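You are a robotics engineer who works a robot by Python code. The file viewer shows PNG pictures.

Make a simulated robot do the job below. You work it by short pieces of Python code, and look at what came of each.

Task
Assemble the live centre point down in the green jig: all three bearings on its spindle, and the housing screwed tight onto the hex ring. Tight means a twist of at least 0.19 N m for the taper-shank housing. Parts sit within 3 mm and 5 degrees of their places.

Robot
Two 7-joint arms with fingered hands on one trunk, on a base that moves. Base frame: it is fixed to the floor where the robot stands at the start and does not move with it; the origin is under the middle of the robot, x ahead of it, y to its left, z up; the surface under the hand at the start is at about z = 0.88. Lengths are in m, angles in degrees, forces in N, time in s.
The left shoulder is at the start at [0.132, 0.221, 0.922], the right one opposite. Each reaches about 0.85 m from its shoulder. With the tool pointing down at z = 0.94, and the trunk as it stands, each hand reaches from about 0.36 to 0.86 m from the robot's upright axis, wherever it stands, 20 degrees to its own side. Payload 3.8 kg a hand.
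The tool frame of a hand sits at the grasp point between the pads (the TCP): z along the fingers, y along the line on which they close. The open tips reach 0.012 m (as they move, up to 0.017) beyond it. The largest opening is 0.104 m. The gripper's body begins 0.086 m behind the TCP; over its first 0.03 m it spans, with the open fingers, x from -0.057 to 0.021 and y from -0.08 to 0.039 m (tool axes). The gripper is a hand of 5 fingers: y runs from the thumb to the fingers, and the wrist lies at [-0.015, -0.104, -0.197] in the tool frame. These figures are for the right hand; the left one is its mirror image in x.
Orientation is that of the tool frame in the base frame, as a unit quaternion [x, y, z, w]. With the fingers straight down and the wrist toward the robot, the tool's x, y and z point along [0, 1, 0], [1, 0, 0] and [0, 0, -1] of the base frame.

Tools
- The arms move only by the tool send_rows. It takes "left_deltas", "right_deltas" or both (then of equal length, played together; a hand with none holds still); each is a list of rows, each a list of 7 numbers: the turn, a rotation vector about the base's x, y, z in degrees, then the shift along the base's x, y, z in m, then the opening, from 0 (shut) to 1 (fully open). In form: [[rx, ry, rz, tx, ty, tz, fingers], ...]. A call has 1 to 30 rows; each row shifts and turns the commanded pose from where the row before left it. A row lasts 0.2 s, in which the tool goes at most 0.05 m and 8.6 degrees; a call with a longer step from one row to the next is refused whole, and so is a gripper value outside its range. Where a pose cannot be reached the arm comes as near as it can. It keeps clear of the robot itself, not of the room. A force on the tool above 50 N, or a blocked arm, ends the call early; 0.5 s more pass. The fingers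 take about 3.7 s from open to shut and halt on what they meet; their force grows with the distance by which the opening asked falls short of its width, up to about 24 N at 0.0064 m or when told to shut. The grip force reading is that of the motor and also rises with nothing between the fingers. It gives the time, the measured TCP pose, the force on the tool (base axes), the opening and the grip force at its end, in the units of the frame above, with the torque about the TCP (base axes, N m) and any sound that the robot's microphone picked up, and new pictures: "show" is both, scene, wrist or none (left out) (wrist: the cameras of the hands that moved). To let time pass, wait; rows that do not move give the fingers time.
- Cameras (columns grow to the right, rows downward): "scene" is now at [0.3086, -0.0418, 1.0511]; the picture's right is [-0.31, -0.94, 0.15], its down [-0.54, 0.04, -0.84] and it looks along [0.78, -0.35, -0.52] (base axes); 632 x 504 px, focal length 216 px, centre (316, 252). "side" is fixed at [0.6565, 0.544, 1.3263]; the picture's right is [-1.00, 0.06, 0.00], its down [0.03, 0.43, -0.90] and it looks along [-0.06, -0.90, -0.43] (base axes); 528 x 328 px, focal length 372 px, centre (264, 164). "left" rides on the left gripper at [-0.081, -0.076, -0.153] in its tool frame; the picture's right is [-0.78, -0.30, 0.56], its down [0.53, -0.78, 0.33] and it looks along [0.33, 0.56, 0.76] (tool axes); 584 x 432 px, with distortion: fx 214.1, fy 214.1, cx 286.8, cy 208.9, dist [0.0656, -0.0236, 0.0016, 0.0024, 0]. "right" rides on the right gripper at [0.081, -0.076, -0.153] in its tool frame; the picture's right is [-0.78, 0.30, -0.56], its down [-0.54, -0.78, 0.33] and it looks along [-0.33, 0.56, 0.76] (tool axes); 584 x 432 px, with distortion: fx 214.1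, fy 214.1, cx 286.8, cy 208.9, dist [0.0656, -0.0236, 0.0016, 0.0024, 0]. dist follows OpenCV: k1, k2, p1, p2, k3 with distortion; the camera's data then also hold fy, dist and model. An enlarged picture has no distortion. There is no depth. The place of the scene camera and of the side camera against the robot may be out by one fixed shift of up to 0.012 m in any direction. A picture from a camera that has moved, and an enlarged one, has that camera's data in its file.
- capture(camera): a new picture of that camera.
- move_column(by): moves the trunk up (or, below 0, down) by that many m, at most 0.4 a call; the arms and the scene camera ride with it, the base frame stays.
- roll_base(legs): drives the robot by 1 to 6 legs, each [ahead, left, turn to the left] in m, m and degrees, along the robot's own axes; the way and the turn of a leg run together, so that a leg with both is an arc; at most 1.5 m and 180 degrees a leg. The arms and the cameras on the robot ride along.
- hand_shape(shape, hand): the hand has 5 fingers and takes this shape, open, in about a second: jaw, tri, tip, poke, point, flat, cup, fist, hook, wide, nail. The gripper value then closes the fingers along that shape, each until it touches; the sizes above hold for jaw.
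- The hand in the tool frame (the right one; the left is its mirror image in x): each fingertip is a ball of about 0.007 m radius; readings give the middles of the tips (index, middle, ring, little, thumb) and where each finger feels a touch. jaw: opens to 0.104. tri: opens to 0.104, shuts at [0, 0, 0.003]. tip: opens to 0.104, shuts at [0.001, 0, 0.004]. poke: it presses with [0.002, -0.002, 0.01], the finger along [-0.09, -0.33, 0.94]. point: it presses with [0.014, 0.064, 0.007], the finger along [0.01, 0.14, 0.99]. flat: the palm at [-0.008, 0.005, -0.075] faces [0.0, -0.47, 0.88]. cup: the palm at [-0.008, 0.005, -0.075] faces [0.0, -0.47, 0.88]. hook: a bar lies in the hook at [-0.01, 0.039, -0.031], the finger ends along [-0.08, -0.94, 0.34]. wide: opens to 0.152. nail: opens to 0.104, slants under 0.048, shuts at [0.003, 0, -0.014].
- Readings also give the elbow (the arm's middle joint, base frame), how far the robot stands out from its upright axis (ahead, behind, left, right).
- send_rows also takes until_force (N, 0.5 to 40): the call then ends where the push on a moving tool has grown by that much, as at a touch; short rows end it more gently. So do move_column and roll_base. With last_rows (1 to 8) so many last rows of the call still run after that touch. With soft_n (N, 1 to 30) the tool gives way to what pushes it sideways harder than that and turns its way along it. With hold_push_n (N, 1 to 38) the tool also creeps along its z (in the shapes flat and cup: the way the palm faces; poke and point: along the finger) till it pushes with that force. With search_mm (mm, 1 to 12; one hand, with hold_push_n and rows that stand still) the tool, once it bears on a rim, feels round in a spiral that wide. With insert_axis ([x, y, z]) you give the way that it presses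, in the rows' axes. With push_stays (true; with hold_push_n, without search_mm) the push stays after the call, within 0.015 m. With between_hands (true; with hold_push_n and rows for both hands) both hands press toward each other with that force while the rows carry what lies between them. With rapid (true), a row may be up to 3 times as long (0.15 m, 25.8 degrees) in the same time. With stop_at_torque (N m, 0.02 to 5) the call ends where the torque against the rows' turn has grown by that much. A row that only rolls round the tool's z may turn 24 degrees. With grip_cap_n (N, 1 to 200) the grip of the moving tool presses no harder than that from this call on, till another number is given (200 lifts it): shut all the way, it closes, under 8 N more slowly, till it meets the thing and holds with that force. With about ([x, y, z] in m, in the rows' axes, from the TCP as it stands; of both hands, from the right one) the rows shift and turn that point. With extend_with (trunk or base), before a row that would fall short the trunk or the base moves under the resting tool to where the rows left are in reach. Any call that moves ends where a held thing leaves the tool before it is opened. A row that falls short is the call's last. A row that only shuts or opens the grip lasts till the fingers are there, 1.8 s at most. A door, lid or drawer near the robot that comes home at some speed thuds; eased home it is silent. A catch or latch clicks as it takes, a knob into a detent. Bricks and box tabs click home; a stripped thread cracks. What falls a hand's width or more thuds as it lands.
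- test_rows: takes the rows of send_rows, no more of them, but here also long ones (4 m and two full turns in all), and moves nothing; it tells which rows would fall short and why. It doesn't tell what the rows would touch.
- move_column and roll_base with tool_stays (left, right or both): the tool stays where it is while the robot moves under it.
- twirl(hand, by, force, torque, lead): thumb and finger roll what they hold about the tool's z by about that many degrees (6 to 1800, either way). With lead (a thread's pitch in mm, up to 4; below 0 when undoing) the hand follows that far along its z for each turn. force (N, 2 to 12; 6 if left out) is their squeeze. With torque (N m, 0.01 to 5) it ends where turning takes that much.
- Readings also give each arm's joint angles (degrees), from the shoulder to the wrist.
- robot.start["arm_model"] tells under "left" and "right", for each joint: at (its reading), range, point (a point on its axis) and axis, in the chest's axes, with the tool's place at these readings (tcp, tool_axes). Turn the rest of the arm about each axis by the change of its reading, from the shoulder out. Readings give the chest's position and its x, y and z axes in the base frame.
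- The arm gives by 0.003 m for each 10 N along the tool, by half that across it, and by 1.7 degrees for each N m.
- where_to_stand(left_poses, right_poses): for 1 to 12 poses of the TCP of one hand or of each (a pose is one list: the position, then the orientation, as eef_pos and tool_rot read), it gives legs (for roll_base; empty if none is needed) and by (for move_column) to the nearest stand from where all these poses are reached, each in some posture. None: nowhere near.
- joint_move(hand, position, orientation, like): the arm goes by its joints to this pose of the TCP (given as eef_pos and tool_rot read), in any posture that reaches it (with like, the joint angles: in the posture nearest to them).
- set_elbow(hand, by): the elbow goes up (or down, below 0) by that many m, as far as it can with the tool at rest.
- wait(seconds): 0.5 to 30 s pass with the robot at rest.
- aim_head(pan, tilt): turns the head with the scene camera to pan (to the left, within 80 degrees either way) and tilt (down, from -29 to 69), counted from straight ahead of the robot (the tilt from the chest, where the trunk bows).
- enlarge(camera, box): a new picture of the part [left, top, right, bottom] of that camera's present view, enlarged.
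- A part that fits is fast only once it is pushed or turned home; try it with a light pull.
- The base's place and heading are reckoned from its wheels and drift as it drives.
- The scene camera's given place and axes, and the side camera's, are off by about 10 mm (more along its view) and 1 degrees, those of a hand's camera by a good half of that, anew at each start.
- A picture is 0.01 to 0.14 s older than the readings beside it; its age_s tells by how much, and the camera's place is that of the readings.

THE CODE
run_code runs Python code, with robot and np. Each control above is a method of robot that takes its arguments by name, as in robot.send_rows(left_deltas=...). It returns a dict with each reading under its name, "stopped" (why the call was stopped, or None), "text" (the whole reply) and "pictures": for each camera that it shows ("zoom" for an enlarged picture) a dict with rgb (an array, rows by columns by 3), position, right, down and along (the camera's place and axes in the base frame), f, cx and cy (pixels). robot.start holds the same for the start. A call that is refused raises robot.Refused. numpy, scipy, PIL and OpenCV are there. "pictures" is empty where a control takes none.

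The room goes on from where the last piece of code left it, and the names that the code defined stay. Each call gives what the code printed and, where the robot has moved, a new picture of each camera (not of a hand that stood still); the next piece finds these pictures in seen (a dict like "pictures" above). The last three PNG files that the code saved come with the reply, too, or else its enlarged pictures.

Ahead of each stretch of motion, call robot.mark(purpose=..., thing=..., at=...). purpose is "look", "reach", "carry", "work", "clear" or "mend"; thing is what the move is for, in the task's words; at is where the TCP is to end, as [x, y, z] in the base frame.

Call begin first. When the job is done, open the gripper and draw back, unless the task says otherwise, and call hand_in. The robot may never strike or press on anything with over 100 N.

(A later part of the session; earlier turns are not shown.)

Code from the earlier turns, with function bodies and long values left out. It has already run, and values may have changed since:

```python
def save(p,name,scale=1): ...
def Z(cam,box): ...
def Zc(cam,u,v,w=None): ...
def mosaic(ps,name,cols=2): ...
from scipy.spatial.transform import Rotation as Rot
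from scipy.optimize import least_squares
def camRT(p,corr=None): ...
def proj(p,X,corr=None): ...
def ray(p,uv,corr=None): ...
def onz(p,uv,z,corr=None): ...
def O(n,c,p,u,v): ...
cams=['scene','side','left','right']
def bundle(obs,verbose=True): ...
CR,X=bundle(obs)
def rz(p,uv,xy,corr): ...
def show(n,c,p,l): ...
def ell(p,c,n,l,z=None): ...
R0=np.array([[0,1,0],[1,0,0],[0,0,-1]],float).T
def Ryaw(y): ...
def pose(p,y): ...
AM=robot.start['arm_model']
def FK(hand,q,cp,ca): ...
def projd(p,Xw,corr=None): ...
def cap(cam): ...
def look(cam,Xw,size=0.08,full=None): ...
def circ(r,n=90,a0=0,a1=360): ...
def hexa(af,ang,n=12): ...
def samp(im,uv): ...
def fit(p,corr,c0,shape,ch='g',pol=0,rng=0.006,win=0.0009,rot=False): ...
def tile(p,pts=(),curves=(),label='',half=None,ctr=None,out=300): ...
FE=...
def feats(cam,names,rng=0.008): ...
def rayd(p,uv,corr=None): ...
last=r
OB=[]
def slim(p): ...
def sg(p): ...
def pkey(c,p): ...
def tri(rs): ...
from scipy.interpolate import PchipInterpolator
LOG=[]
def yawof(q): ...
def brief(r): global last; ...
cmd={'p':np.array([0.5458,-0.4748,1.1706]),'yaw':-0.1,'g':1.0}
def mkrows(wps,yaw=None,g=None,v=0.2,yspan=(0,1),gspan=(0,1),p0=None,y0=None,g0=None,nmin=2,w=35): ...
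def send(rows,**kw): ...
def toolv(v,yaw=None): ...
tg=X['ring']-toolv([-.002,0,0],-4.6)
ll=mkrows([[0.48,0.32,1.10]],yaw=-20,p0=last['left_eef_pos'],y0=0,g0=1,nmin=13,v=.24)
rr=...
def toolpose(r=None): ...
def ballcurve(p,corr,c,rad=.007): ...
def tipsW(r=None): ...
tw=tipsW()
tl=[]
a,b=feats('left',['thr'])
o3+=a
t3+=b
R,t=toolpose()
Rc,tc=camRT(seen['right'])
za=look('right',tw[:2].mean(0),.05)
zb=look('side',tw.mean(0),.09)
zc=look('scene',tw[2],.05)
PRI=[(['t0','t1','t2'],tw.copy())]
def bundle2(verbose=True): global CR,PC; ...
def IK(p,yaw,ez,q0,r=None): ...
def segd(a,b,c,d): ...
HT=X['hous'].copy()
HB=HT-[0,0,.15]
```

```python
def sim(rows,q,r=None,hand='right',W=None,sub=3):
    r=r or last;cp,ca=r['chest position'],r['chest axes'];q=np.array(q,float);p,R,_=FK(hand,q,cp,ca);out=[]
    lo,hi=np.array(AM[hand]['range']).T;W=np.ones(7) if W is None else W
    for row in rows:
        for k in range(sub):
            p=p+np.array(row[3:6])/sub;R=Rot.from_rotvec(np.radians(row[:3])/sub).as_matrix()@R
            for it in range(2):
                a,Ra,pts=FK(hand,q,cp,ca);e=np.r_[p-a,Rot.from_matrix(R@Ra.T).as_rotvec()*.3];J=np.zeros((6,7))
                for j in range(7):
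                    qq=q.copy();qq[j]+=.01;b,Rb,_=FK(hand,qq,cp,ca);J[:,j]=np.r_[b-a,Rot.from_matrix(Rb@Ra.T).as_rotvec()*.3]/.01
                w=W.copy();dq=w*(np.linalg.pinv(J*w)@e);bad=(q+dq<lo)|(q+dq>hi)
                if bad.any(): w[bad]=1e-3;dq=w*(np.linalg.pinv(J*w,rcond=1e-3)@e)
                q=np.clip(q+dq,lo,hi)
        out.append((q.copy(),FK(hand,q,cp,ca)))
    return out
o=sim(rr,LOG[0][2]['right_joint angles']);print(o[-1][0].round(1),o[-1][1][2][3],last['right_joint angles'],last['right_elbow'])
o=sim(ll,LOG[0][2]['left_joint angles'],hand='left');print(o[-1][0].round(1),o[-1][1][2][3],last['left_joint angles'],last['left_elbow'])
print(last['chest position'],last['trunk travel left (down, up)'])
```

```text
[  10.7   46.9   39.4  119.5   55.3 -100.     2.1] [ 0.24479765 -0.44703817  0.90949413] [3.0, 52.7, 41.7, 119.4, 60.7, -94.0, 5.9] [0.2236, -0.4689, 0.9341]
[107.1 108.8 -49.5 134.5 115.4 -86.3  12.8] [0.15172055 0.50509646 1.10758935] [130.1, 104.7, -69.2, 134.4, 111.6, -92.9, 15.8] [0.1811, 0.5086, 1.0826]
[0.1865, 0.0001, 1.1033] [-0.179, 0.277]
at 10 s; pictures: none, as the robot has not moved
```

```python
cmd['p']=np.array([0.5866,-0.4711,0.94]);ZT=0.8813
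tg=np.array([X['ring'][0],X['ring'][1],0.8975])
robot.mark(purpose='reach',thing='hex ring',at=tg.tolist())
r=send(mkrows([tg+[0,0,.018],tg],g=0.066/.104,v=.07))
if not r['stopped'] and np.linalg.norm(r['right_force'])<4:
    r=send([[0,0,0,0,0,0,0]],grip_cap_n=18)
z1=look('right',X['ring'],.09);z2=look('side',X['ring'],.08);mosaic([z1,z2],'a.png',2)
f=fit(z1,CR['right'],X['ring'],circ(.0228),'g',-1);print(f['c'],f['q'])
rows=mkrows([cmd['p']+[0,0,.03],[.625,-.36,.99],[.622,-.2014,.99]],yaw=-14.55)
for q,(a,R,pts) in sim(rows,last['right_joint angles']): print(a.round(3),q.round(0),pts[3].round(3),round(segd(pts[4],pts[5],HT,HB),3))
```

```text
t 11.4 stopped None pos [0.587, -0.4762, 0.8963] cmd [ 0.5867 -0.4763  0.8975] rpy [ 0.24  0.09 -4.62] cmdyaw -4.6
  F [0.1, 0.3, 0.1] T [-0.02, 0.0, 0.0] open 0.0665 grip 0.1 q [-1.0, 47.7, 41.0, 119.3, 56.9, -89.3, 2.5] elbow [0.2064, -0.4513, 0.911]
  tips [[0.0089, 0.0419, 0.0045], [-0.0092, 0.0402, 0.0043], [-0.0249, -0.007, -0.0548], [-0.0369, -0.0075, -0.0619], [-0.0007, -0.0406, 0.0026]]
  | right joints allow a turn about the tool's z of: [80.0, -110.0]
t 13.1 stopped None pos [0.5868, -0.4762, 0.8964] cmd [ 0.5867 -0.4763  0.8975] rpy [ 0.24  0.09 -4.62] cmdyaw -4.6
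  F [0.1, 0.6, -0.7] T [0.01, 0.0, 0.01] open 0.0479 grip 18.2 q [-1.0, 47.8, 41.0, 119.3, 56.9, -89.3, 2.5] elbow [0.2064, -0.4513, 0.911]
  tips [[0.0093, 0.0334, 0.0041], [-0.0089, 0.0321, 0.0033], [-0.0252, -0.0079, -0.0613], [-0.0362, -0.0079, -0.0672], [-0.0004, -0.0319, 0.0032]]
  | right_mean force: [0.27, -0.03, -0.06]
  | right_touch: [[0.0087, 0.0279, 0.0036], [-0.0091, 0.0278, 0.0039], -, -, [0.0, -0.0268, 0.0029]]
  | right joints allow a turn about the tool's z of: [80.0, -110.0]
[ 0.58196602 -0.47193521  0.90551704] 0.2
[ 0.585 -0.476  0.906] [ -0.  49.  41. 119.  57. -90.   3.] [ 0.21  -0.453  0.917] 0.172
[ 0.585 -0.476  0.929] [  2.  51.  42. 119.  59. -93.   5.] [ 0.218 -0.461  0.927] 0.179
[ 0.593 -0.461  0.953] [  5.  55.  39. 120.  60. -95.  11.] [ 0.231 -0.472  0.943] 0.175
[ 0.607 -0.426  0.975] [ 11.  61.  31. 122.  62. -95.  21.] [ 0.249 -0.485  0.969] 0.159
[ 0.62  -0.384  0.988] [ 19.  69.  19. 124.  64. -93.  32.] [ 0.265 -0.497  1.004] 0.145
[ 0.623 -0.347  0.99 ] [ 29.  74.   6. 127.  65. -92.  42.] [ 0.275 -0.503  1.032] 0.135
[ 0.623 -0.311  0.99 ] [ 44.  72. -10. 130.  63. -96.  49.] [ 0.3   -0.497  1.031] 0.123
[ 0.623 -0.273  0.99 ] [  54.   64.  -19.  132.   57. -103.   54.] [ 0.337 -0.479  1.014] 0.103
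[ 0.622 -0.235  0.99 ] [  61.   56.  -27.  132.   53. -110.   60.] [ 0.373 -0.456  1.002] 0.081
[ 0.621 -0.21   0.99 ] [  64.   51.  -31.  132.   50. -114.   63.] [ 0.395 -0.439  0.997] 0.067
[ 0.62  -0.201  0.99 ] [  66.   50.  -33.  132.   50. -115.   64.] [ 0.401 -0.435  0.999] 0.063
at 13 s; pictures: scene, right, side, a.png
```

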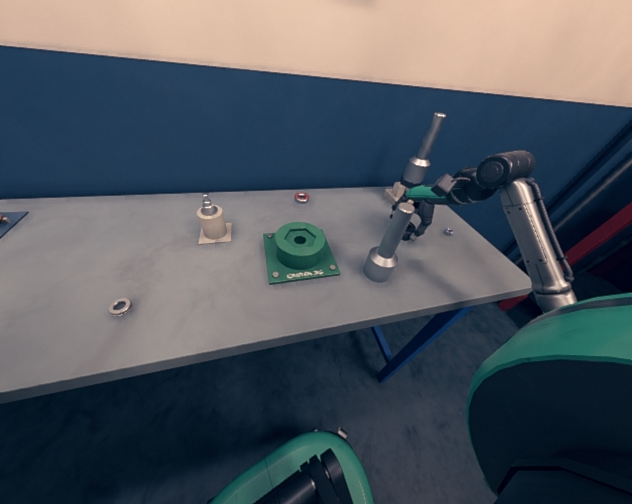

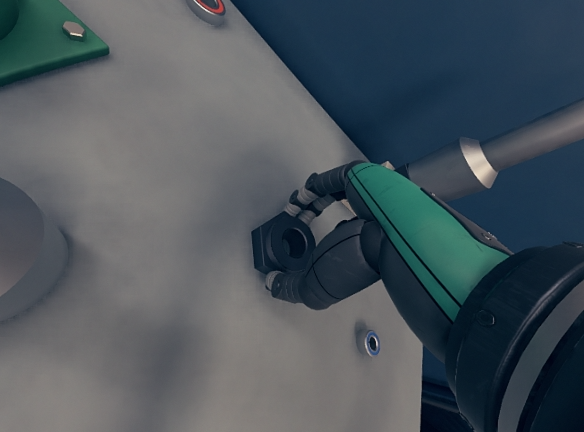

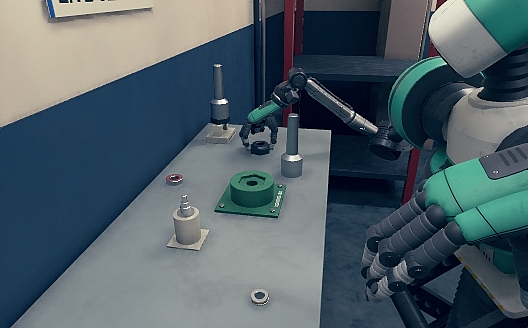

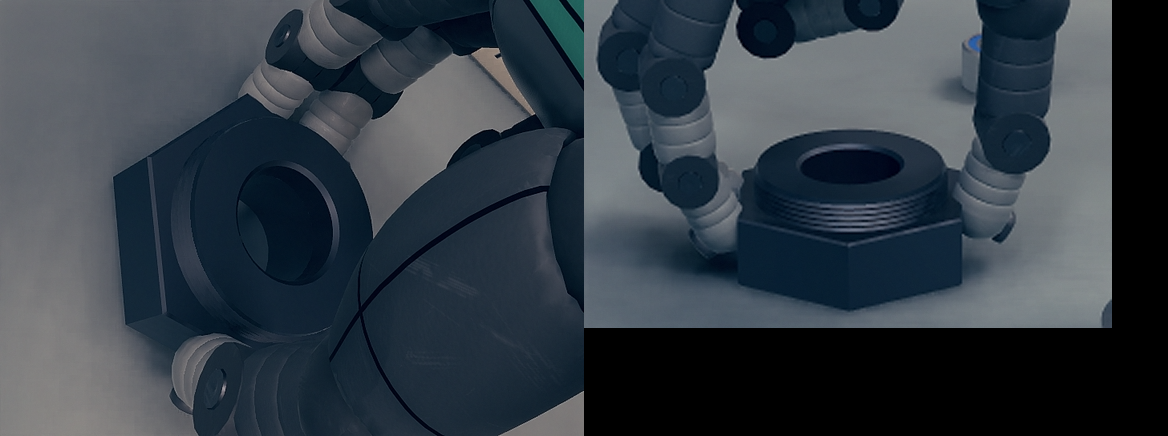

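```python
robot.mark(purpose='carry',thing='hex ring',at=[0.622,-0.2014,0.938])
r=send(mkrows([cmd['p']+[0,0,.03],[.62,-.38,.98],[.622,-.275,.985]],yaw=-12,v=.16))
if not r['stopped']:
    r=robot.set_elbow(hand='right',by=float(1.19-r['right_elbow'][2]));brief(r)
```

```text
t 15.7 stopped None pos [0.6213, -0.2743, 0.986] cmd [ 0.622 -0.275  0.985] rpy [  0.14   0.18 -11.61] cmdyaw -12.0
  F [1.0, -0.3, -3.2] T [-0.01, 0.01, 0.01] open 0.0472 grip 18.0 q [51.5, 64.7, -17.4, 132.1, 57.5, -102.4, 53.6] elbow [0.3319, -0.4818, 1.0118]
  tips [[0.0093, 0.0334, 0.0041], [-0.0089, 0.0321, 0.0033], [-0.0246, -0.0053, -0.0655], [-0.0371, -0.0047, -0.0709], [-0.0004, -0.0319, 0.0032]]
  | right_touch: [[0.0089, 0.0286, 0.0042], [-0.009, 0.0275, 0.004], -, -, [0.0002, -0.0272, 0.003]]
  | right joints allow a turn about the tool's z of: [120.0, -220.0]
t 19.0 stopped None pos [0.6213, -0.274, 0.9856] cmd [ 0.622 -0.275  0.985] rpy [  0.14   0.18 -11.61] cmdyaw -12.0
  F [-0.2, 0.3, -4.1] T [0.02, -0.01, -0.02] open 0.0466 grip 17.8 q [104.4, 80.8, -75.7, 132.1, 69.2, -85.1, 62.1] elbow [0.299, -0.505, 1.1071]
  tips [[0.0093, 0.0334, 0.0041], [-0.0075, 0.0323, 0.0044], [-0.0246, -0.0053, -0.0655], [-0.0371, -0.0047, -0.0709], [-0.0004, -0.0319, 0.0032]]
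  | right_touch: [[0.0092, 0.0281, 0.0038], [-0.0087, 0.0283, 0.0041], -, -, [0.0005, -0.027, 0.0025]]
  | right hand out of reach, approached as far as the arm can: row 1
at 19 s; pictures: scene, right, side
```

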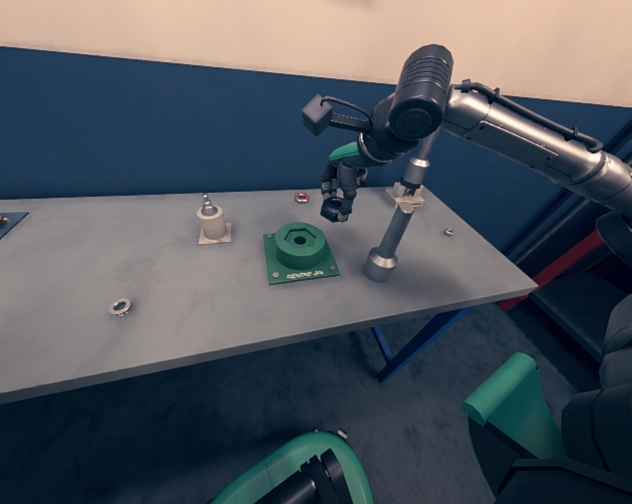

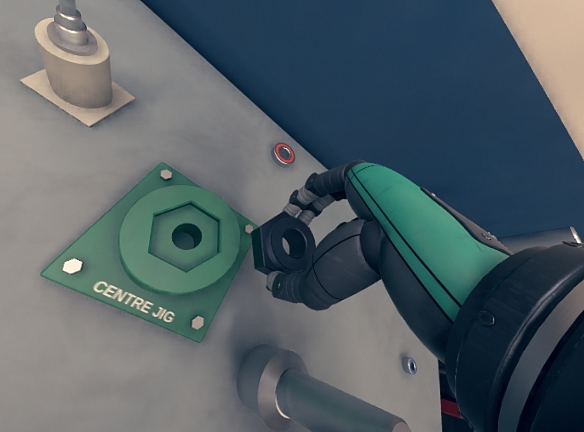

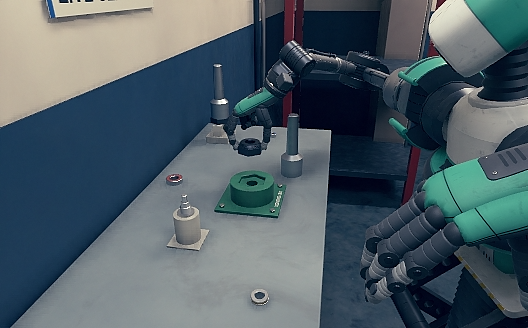

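```python
o4,t4=feats('right',['hole','A','B','C','red','blue'],.004);a,b=feats('scene',['hole','red','blue'],.004);o4+=a
for n,c,p,uv in o4: OB.append((n,c,slim(p),uv,sg(p),False))
bundle2()
def cor(p): return PC.get(pkey(p['cam'],p),CR[p['cam']])
def ringcurves(c,ang,Rm=np.eye(3)):  # c: bottom centre
    out=[]
    for z in (0,.0155): 
        a=np.radians(ang+60*np.arange(6));out.append(np.c_[.03175*np.cos(a),.03175*np.sin(a),0*a+z])
    out.append(circ(.0228)[0]+[0,0,.024]);out.append(circ(.0132)[0]+[0,0,.024])
    return [o@Rm.T+c for o in out]
R,t=toolpose();rc=t+R@[0,.0005,.0155]
zs={c:look(c,rc+[0,0,.012],.075) for c in('right','side','scene')}
mosaic([tile(z,curves=[proj(z,q,cor(z)) for q in ringcurves(rc,18.2)]) for z in zs.values()],'a.png',3)
def gam(p,g=.6): return dict(p,rgb=(255*(p['rgb']/255.)**g).astype(np.uint8))
mosaic([gam(z) for z in zs.values()],'b.png',3)
```

```text
right hole d [-0.71  0.55] dr -0.01 rot 0.00 q 1.00
right A d [-0.42  0.19] dr -0.08 rot 0.00 q 1.00
right B d [-0.27  0.72] dr -0.09 rot 0.00 q 1.00
right C d [-1.01  0.28] dr -0.09 rot 0.00 q 0.83
right red d [-1.67  1.15] dr -0.08 rot 0.00 q 1.00
right blue d [-0.02  3.2 ] dr -0.09 rot 0.00 q 0.82
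scene hole d [ 0.42 -0.37] dr 0.01 rot 0.00 q 1.00
scene red d [ 0.85 -0.53] dr 0.09 rot 0.00 q 0.80
scene blue d [ 0.35 -1.07] dr -0.04 rot 0.00 q 0.89
rms 0.5252054363637252 2.110746052297069 pm [-0.0022  0.0008 -0.0004] ss [-0.0022  0.0004 -0.0005]
scene [0.95 1.16 0.5 ] [-0.0039 -0.0036 -0.0035]
side [0.18 0.47 0.29] [0.0072 0.0022 0.0059]
left [ 0.19  0.24 -0.3 ] [-0.0021 -0.0075 -0.0042]
right [ 0.05 -0.08  0.16] [-0.0004  0.0036 -0.0019]
{'A': [0.5821, -0.133, 0.8925], 'B': [0.5539, -0.2413, 0.8925], 'C': [0.6904, -0.1612, 0.8925], 'D': [0.6622, -0.2695, 0.8925], 'blue': [0.5376, -0.5943, 0.8911], 'hole': [0.6221, -0.2013, 0.9214], 'hous': [0.5139, -0.3267, 1.0394], 'red': [0.8134, -0.3012, 0.891], 'ring': [0.5868, -0.4764, 0.9054], 'spin': [0.7521, -0.0597, 0.9784], 't0': [0.6313, -0.4659, 0.936], 't1': [0.6297, -0.4836, 0.9356], 't2': [0.5417, -0.4671, 0.9367], 'thr': [0.6246, 0.1052, 0.8889]}
at 19 s; pictures: a.png, b.png
```

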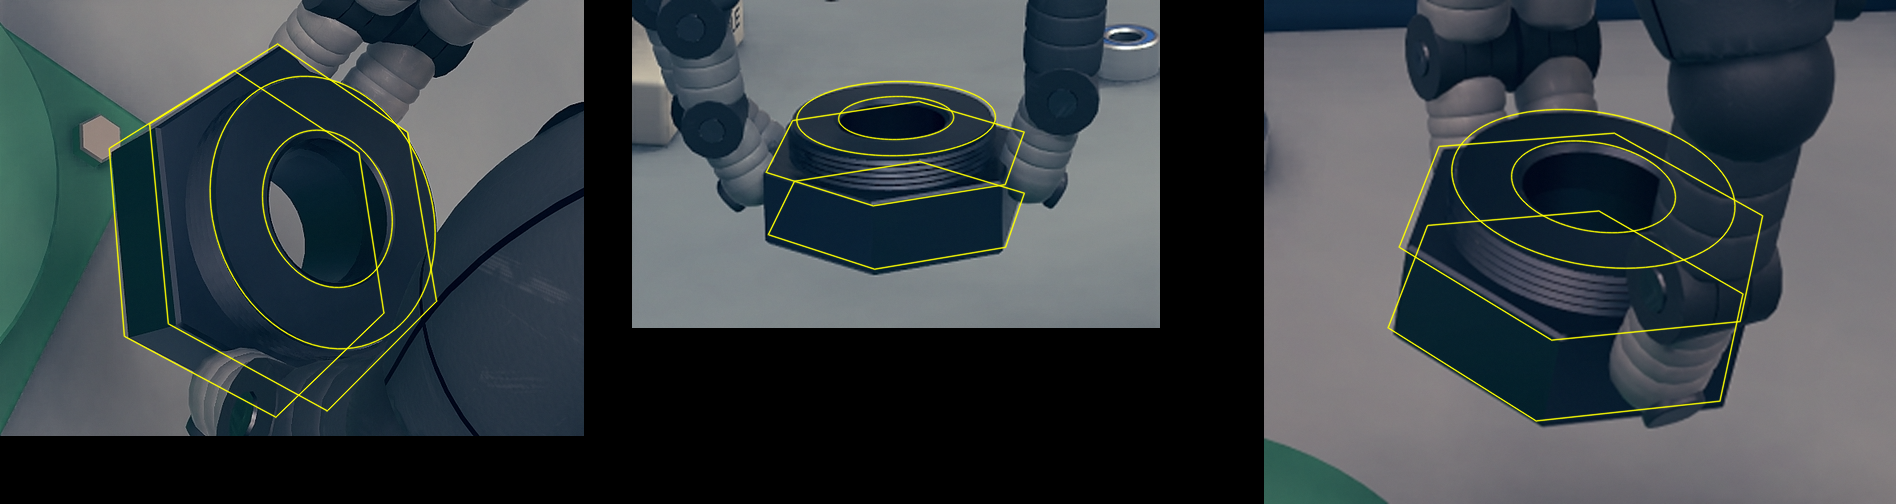

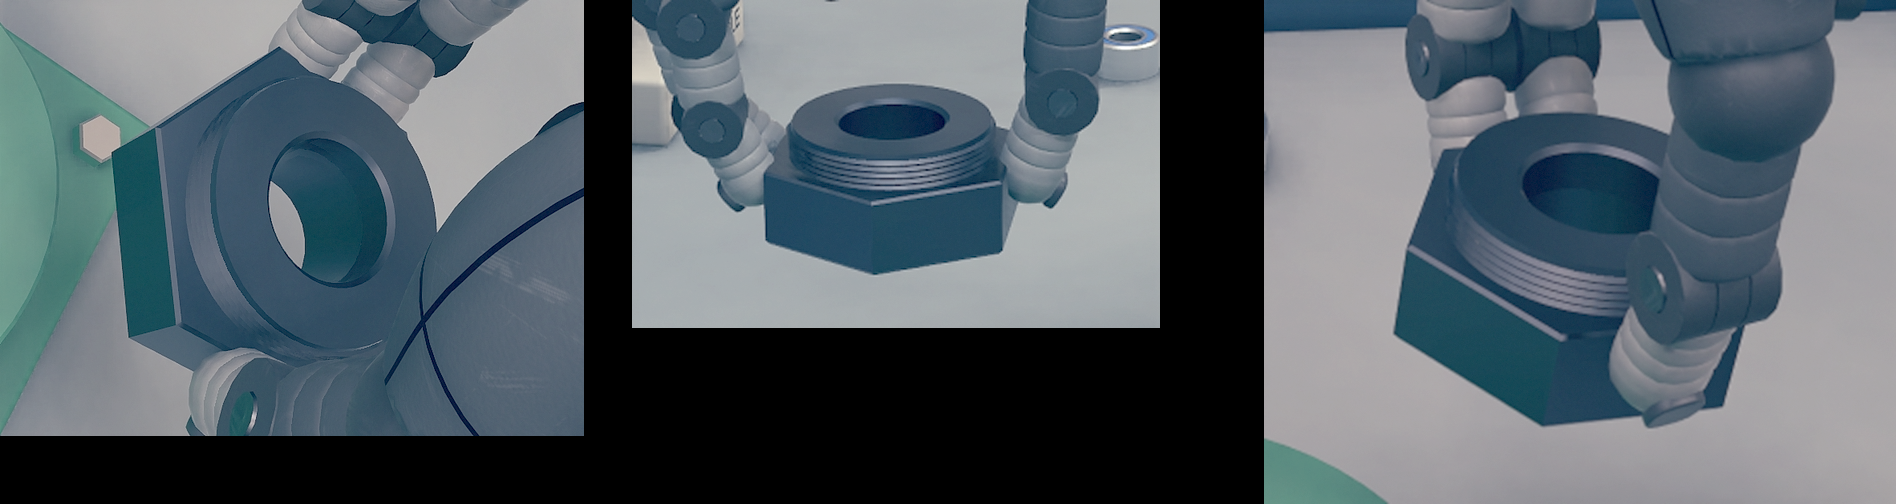

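```python
def ringfit(pk,c0,a0):
    def pt(x,k,lv):
        a=np.radians(60*k);l=np.array([0,0,.024]) if lv==2 else np.array([x[6]*np.cos(a),x[6]*np.sin(a),x[7]*lv])
        return x[:3]+Rot.from_euler('zxy',x[3:6],degrees=True).apply(l)
    s=least_squares(lambda x:np.concatenate([proj(z,pt(x,k,lv),cor(z))[0]-uv for z,k,lv,uv in pk]),np.r_[c0,a0,0,0,.03175,.0155],x_scale=[1e-3]*3+[1]*3+[1e-3]*2)
    print('ring',s.x.round(4),'rms',np.sqrt(np.mean(s.fun**2)));return s.x
a,b,c=zs['right'],zs['side'],zs['scene']
x=ringfit([(a,1,0,(112,153)),(a,2,0,(129,337)),(a,0,1,(278,46)),(a,1,1,(156,128)),(a,2,1,(175,325)),(a,0,2,(329,209)),(b,0,0,(134,240)),(b,1,0,(243,275)),(b,2,0,(370,252)),(b,0,2,(260,121)),(c,1,0,(130,333)),(c,2,0,(279,427)),(c,3,0,(460,407))],rc,18)
J=X['hole'].copy()
dy=15.42-x[3];off=Rot.from_euler('z',dy,degrees=True).apply(x[:3]-cmd['p']);print(dy,off)
tg=np.array([J[0],J[1],0.9294+.006])-off
r=send(mkrows([tg+[0,-.006,.015],tg],yaw=cmd['yaw']+dy,v=.1))
rc=tg+off
zs={c:look(c,rc+[0,0,.004],.085) for c in('right','side','scene')}
mosaic([tile(gam(z),curves=[proj(z,q,cor(z)) for q in ringcurves(rc,15.42)]) for z in zs.values()],'a.png',3)
mosaic([gam(z) for z in zs.values()],'b.png',3)
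```

```text
ring [ 6.22500e-01 -2.75400e-01  9.68100e-01  1.91306e+01  3.34000e-01
 -2.79700e-01  3.16000e-02  1.61000e-02] rms 0.965746484129162
-3.7105821077937247 [ 0.00046498 -0.00046127 -0.01688665]
t 20.8 stopped None pos [0.6222, -0.2009, 0.9526] cmd [ 0.6217 -0.2008  0.9523] rpy [  0.12   0.34 -15.44] cmdyaw -15.71
  F [0.3, 0.7, -4.8] T [-0.02, 0.04, 0.02] open 0.0466 grip 18.3 q [100.6, 66.6, -78.2, 134.1, 60.9, -92.5, 79.9] elbow [0.3664, -0.479, 1.1009]
  tips [[0.0093, 0.0334, 0.0041], [-0.0075, 0.0323, 0.0044], [-0.0246, -0.0053, -0.0655], [-0.0371, -0.0047, -0.0709], [0.0005, -0.0322, 0.0035]]
  | right_touch: [[0.0088, 0.0288, 0.0039], [-0.0083, 0.0283, 0.0034], -, -, [0.0013, -0.027, 0.0028]]
  | right joints allow a turn about the tool's z of: [100.0, -240.0]
at 21 s; pictures: scene, right, side, a.png, b.png
```

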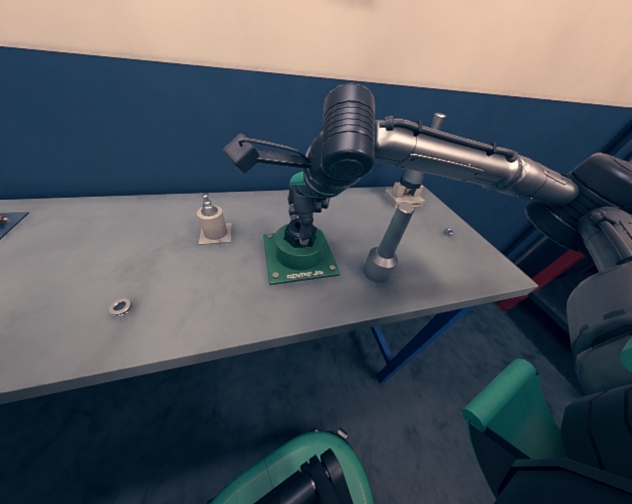

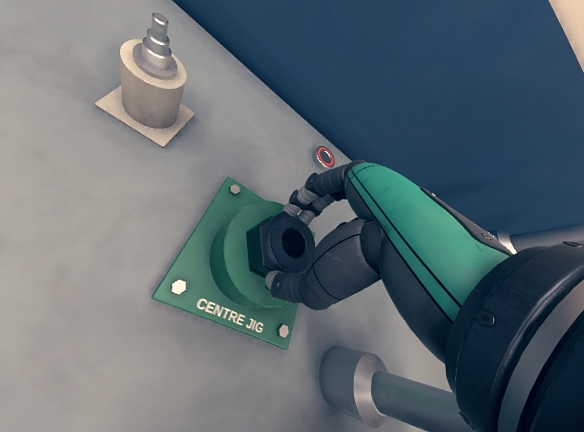

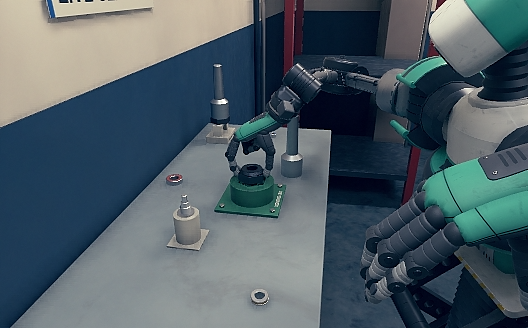

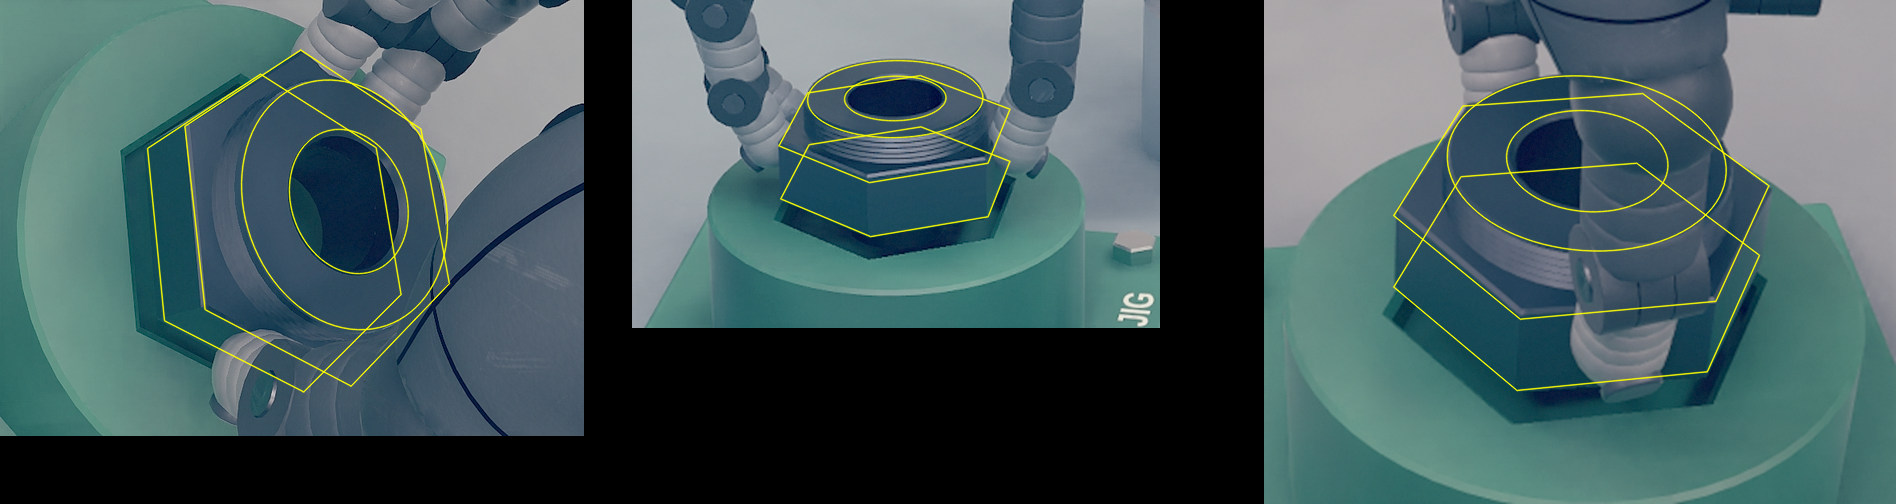

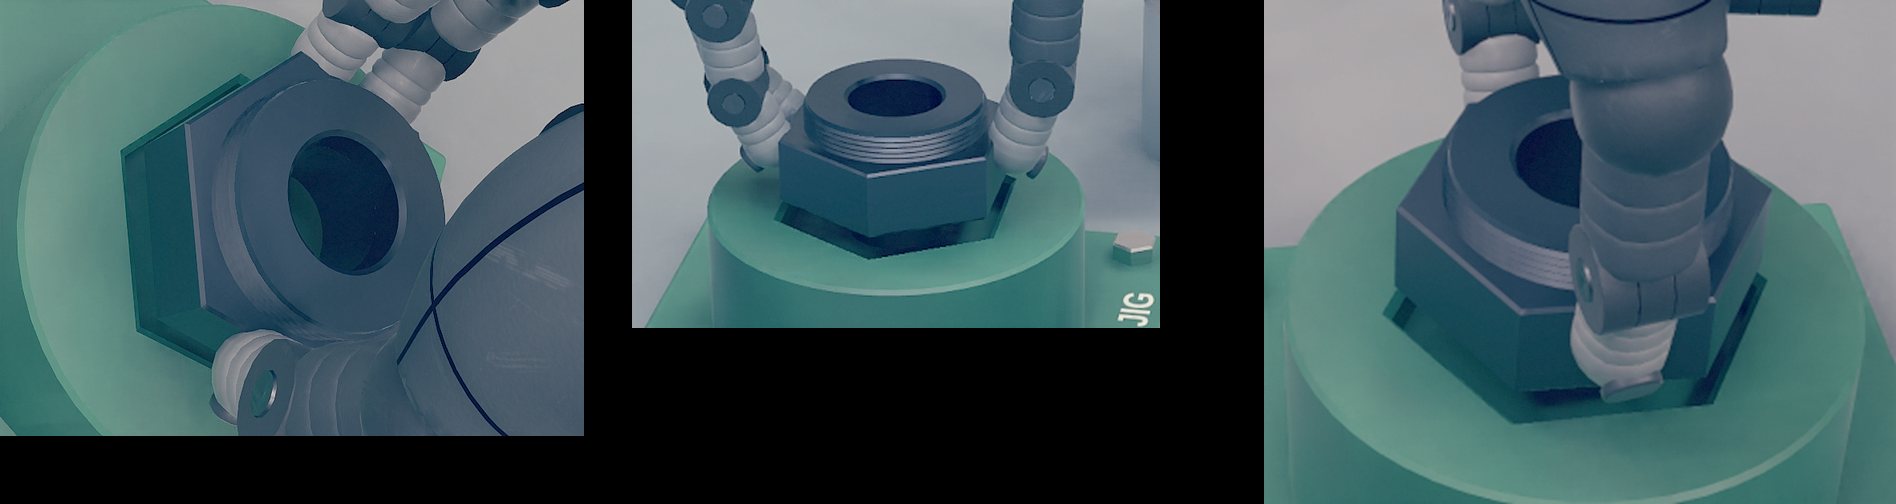

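```python
o5,_=feats('right',['A','B','C','red'],.004)
for n,c,p,uv in o5: OB.append((n,c,slim(p),uv,sg(p),False))
zsp=look('right',X['spin']-[0,0,.022],.06)
r=send([[0,0,0,0,0,-d,0] for d in [.002,.002,.002,.002,.0015,.001,.001,.001,.001]],until_force=4)
zs={c:look(c,J+[0,0,.015],.085) for c in('right','side','scene')}
mosaic([tile(gam(z),curves=[proj(z,q,cor(z)) for q in ringcurves(J,15.42)[1:]]) for z in zs.values()],'a.png',3)
save(zsp,'b.png',1.5)
```

```text
right A d [-0.11  0.99] dr -0.05 rot 0.00 q 1.00
right B d [-0.28  1.05] dr -0.05 rot 0.00 q 1.00
right C d [-0.12  0.92] dr -0.04 rot 0.00 q 0.67
right red d [-0.56  0.97] dr -0.02 rot 0.00 q 0.90
t 23.3 stopped stopped in row 9 (right hand): the force on the tool changed by as much as was asked; the commanded pose now lies on the row's line, as far along as the tool got pos [0.6216, -0.2016, 0.9433] cmd [ 0.6216 -0.2016  0.9433] rpy [  0.02  -0.16 -15.44] cmdyaw -15.44
  F [0.1, -0.6, -1.5] T [-0.05, -0.05, 0.01] open 0.0466 grip 18.4 q [99.2, 66.8, -79.0, 134.5, 58.8, -91.6, 80.5] elbow [0.3683, -0.4793, 1.0966]
  tips [[0.0093, 0.0334, 0.0041], [-0.0075, 0.0323, 0.0044], [-0.0246, -0.0053, -0.0655], [-0.0371, -0.0047, -0.0709], [0.0005, -0.0322, 0.0035]]
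  | right_touch: [[0.0092, 0.0286, 0.0036], [-0.0094, 0.0286, 0.0059], -, -, [0.0014, -0.0279, 0.0029]]
  | right joints allow a turn about the tool's z of: [110.0, -240.0]
  | stopped in row 9 (right hand): the force on the tool changed by as much as was asked; the commanded pose now lies on the row's line, as far along as the tool got
at 23 s; pictures: scene, right, side, a.png, b.png
```

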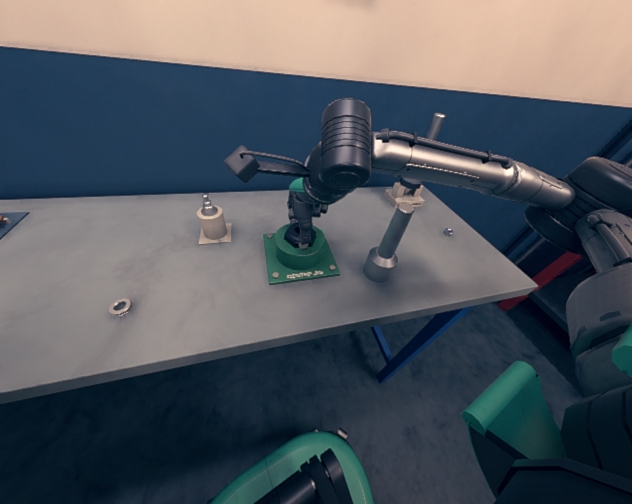

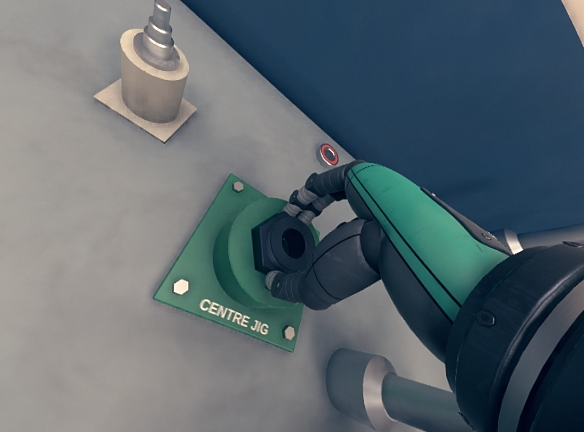

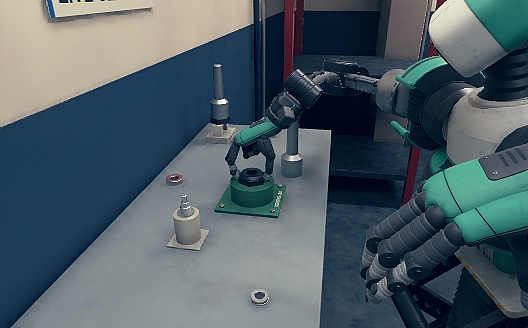

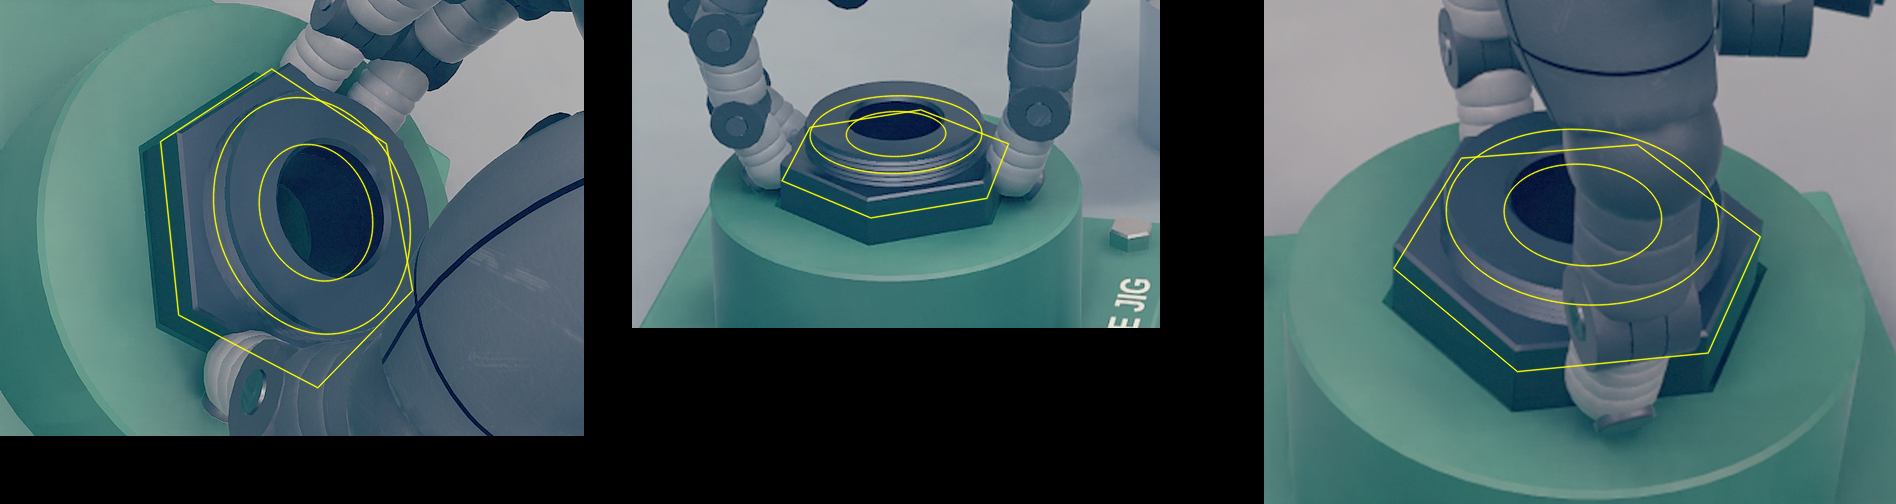

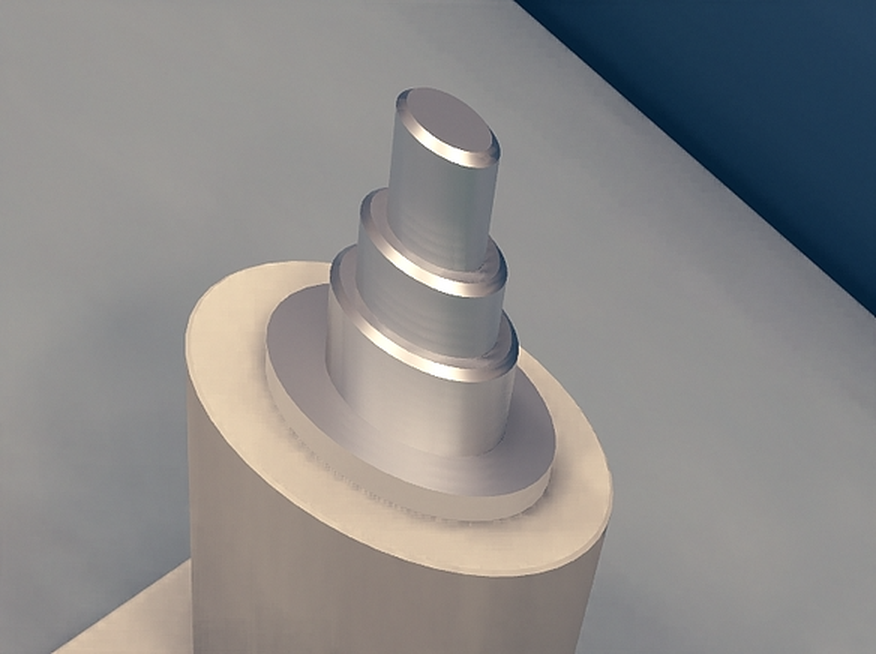

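```python
robot.mark(purpose='clear',thing='hex ring',at=[0.622,-0.2014,0.98])
r=send([[0,0,0,0,0,0,0.062/.104]])
zs={c:look(c,J+[0,0,.015],.085) for c in('right','side','scene')}
mosaic([tile(gam(z),curves=[proj(z,q,cor(z)) for q in ringcurves(J,15.42)[1:]]) for z in zs.values()],'a.png',3)
bundle2()
SP=[(.0042,0),(.005,-.0008),(.0075,-.0158),(.010,-.0258),(.016,-.036),(.016,-.040)]
def spcurves(top,ax=np.array([0,0,1.])): return [circ(r_)[0]+top+ax*h for r_,h in SP]
zz=[zsp,look('side',X['spin']-[0,0,.022],.06),look('scene',X['spin']-[0,0,.022],.06),look('left',X['spin']-[0,0,.022],.06)]
mosaic([tile(z,curves=[proj(z,q,cor(z)) for q in spcurves(X['spin'])]) for z in zz],'b.png',2)
def chk(rows,q=None):
    for q,(a,R,pts) in sim(rows,last['right_joint angles'] if q is None else q,sub=2): print(a.round(3),q.round(0),pts[3].round(3),'fore',round(segd(pts[4],pts[5],HT,HB),3),'elb',round(segd(pts[3],pts[4],HT,HB),3))
rows=mkrows([cmd['p']+[0,0,.03],[.70,-.115,1.005],[.752,-.06,1.0],[.752,-.06,.9545]],yaw=15)
chk(rows)
for ez in (1.16,1.2):
    q,e,pts=IK(cmd['p'],cmd['yaw'],ez,last['right_joint angles']);print(ez,q.round(0),e);chk(rows,q)
```

```text
t 24.8 stopped None pos [0.6217, -0.2016, 0.9431] cmd [ 0.6216 -0.2016  0.9433] rpy [  0.09  -0.07 -15.44] cmdyaw -15.44
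  F [0.1, 0.2, 1.3] T [-0.04, 0.0, -0.03] open 0.0642 grip 0.0 q [99.2, 66.8, -78.9, 134.5, 58.9, -91.5, 80.5] elbow [0.365, -0.4787, 1.0943]
  tips [[0.0086, 0.0379, 0.0041], [-0.007, 0.0409, 0.0037], [-0.0245, -0.0066, -0.0578], [-0.037, -0.0087, -0.0644], [0.0005, -0.0388, 0.0025]]
  | right_mean force: [-0.35, -0.03, 0.28]
  | right_touch: [-, [-0.0129, 0.041, 0.0118], -, -, -]
  | right joints allow a turn about the tool's z of: [110.0, -240.0]
rms 0.5223904995939901 2.1138996104052694 pm [-0.0022  0.0009 -0.0005] ss [-0.0022  0.0005 -0.0004]
scene [0.95 1.14 0.5 ] [-0.0038 -0.0036 -0.0036]
side [0.17 0.45 0.29] [0.0073 0.0021 0.0054]
left [ 0.18  0.23 -0.31] [-0.0022 -0.0075 -0.0044]
right [ 0.08 -0.09  0.14] [-0.0002  0.0036 -0.0018]
{'A': [0.5822, -0.1328, 0.8925], 'B': [0.5539, -0.2412, 0.8925], 'C': [0.6905, -0.1611, 0.8925], 'D': [0.6623, -0.2695, 0.8925], 'blue': [0.5377, -0.5943, 0.891], 'hole': [0.6222, -0.2012, 0.9214], 'hous': [0.5139, -0.3267, 1.0394], 'red': [0.8135, -0.3011, 0.891], 'ring': [0.5869, -0.4764, 0.9054], 'spin': [0.7522, -0.0595, 0.9785], 't0': [0.6314, -0.4659, 0.936], 't1': [0.6298, -0.4836, 0.9356], 't2': [0.5418, -0.4671, 0.9366], 'thr': [0.6246, 0.1055, 0.889]}
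[ 0.622 -0.201  0.955] [100.  67. -78. 134.  61. -92.  79.] [ 0.366 -0.479  1.1  ] fore 0.105 elb 0.133
[ 0.623 -0.2    0.977] [103.  67. -76. 133.  65. -91.  74.] [ 0.365 -0.48   1.107] fore 0.12 elb 0.143
[ 0.642 -0.18   0.992] [104.  62. -75. 128.  66. -91.  70.] [ 0.387 -0.466  1.111] fore 0.12 elb 0.131
[ 0.673 -0.144  1.002] [105.  53. -75. 120.  66. -90.  66.] [ 0.422 -0.439  1.115] fore 0.113 elb 0.114
[ 0.704 -0.111  1.005] [105.  46. -76. 112.  65. -87.  62.] [ 0.449 -0.411  1.118] fore 0.108 elb 0.104
[ 0.737 -0.076  1.003] [105.  38. -77. 102.  65. -83.  57.] [ 0.473 -0.378  1.118] fore 0.114 elb 0.093
[ 0.752 -0.06   0.998] [104.  35. -78.  97.  65. -80.  51.] [ 0.481 -0.364  1.115] fore 0.117 elb 0.086
[ 0.752 -0.06   0.967] [101.  36. -79.  98.  64. -76.  49.] [ 0.478 -0.371  1.101] fore 0.097 elb 0.072
[ 0.752 -0.06   0.954] [100.  37. -79.  99.  63. -74.  48.] [ 0.477 -0.373  1.096] fore 0.089 elb 0.065
1.16 [ 131.   65. -112.  134.   65.  -81.   86.] 1.2192432344836924e-13
[ 0.622 -0.202  0.955] [ 133.   66. -111.  134.   67.  -81.   84.] [ 0.355 -0.477  1.162] fore 0.131 elb 0.167
[ 0.622 -0.201  0.978] [ 135.   67. -109.  133.   71.  -81.   78.] [ 0.349 -0.479  1.166] fore 0.146 elb 0.179
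[ 0.641 -0.18   0.993] [ 135.   62. -107.  128.   74.  -79.   74.] [ 0.367 -0.465  1.179] fore 0.156 elb 0.177
[ 0.673 -0.145  1.002] [ 133.   53. -106.  120.   76.  -75.   71.] [ 0.399 -0.438  1.194] fore 0.165 elb 0.171
[ 0.703 -0.112  1.005] [ 131.   45. -105.  112.   77.  -72.   67.] [ 0.426 -0.41   1.2  ] fore 0.169 elb 0.169
[ 0.737 -0.076  1.003] [ 128.   37. -104.  102.   79.  -68.   62.] [ 0.452 -0.377  1.201] fore 0.172 elb 0.167
[ 0.752 -0.06   0.998] [ 126.   34. -104.   97.   80.  -65.   56.] [ 0.463 -0.363  1.196] fore 0.17 elb 0.161
[ 0.752 -0.06   0.968] [ 123.   36. -105.   98.   77.  -61.   55.] [ 0.465 -0.368  1.183] fore 0.151 elb 0.144
[ 0.752 -0.06   0.955] [ 122.   36. -106.   99.   76.  -60.   54.] [ 0.466 -0.37   1.178] fore 0.143 elb 0.137
1.2 [ 148.   61. -129.  134.   69.  -74.   89.] 2.220446049250313e-13
[ 0.622 -0.202  0.955] [ 149.   62. -128.  134.   71.  -74.   86.] [ 0.346 -0.468  1.201] fore 0.145 elb 0.19
[ 0.622 -0.201  0.978] [ 151.   63. -126.  133.   75.  -74.   80.] [ 0.339 -0.471  1.203] fore 0.16 elb 0.201
[ 0.641 -0.18   0.993] [ 150.   58. -124.  128.   78.  -71.   76.] [ 0.354 -0.456  1.218] fore 0.174 elb 0.203
[ 0.673 -0.145  1.002] [ 147.   49. -121.  120.   81.  -67.   73.] [ 0.384 -0.426  1.235] fore 0.188 elb 0.202
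[ 0.703 -0.112  1.005] [ 143.   42. -119.  112.   84.  -63.   69.] [ 0.411 -0.397  1.242] fore 0.197 elb 0.201
[ 0.737 -0.076  1.003] [ 138.   34. -117.  102.   86.  -60.   63.] [ 0.439 -0.364  1.24 ] fore 0.202 elb 0.2
[ 0.752 -0.06   0.998] [ 136.   31. -116.   97.   87.  -57.   57.] [ 0.45  -0.351  1.234] fore 0.198 elb 0.194
[ 0.752 -0.06   0.968] [ 133.   32. -118.   98.   84.  -53.   56.] [ 0.455 -0.356  1.222] fore 0.18 elb 0.177
[ 0.752 -0.06   0.955] [ 132.   32. -118.   99.   83.  -52.   56.] [ 0.457 -0.357  1.217] fore 0.172 elb 0.17
at 25 s; pictures: scene, right, side, a.png, b.png
```

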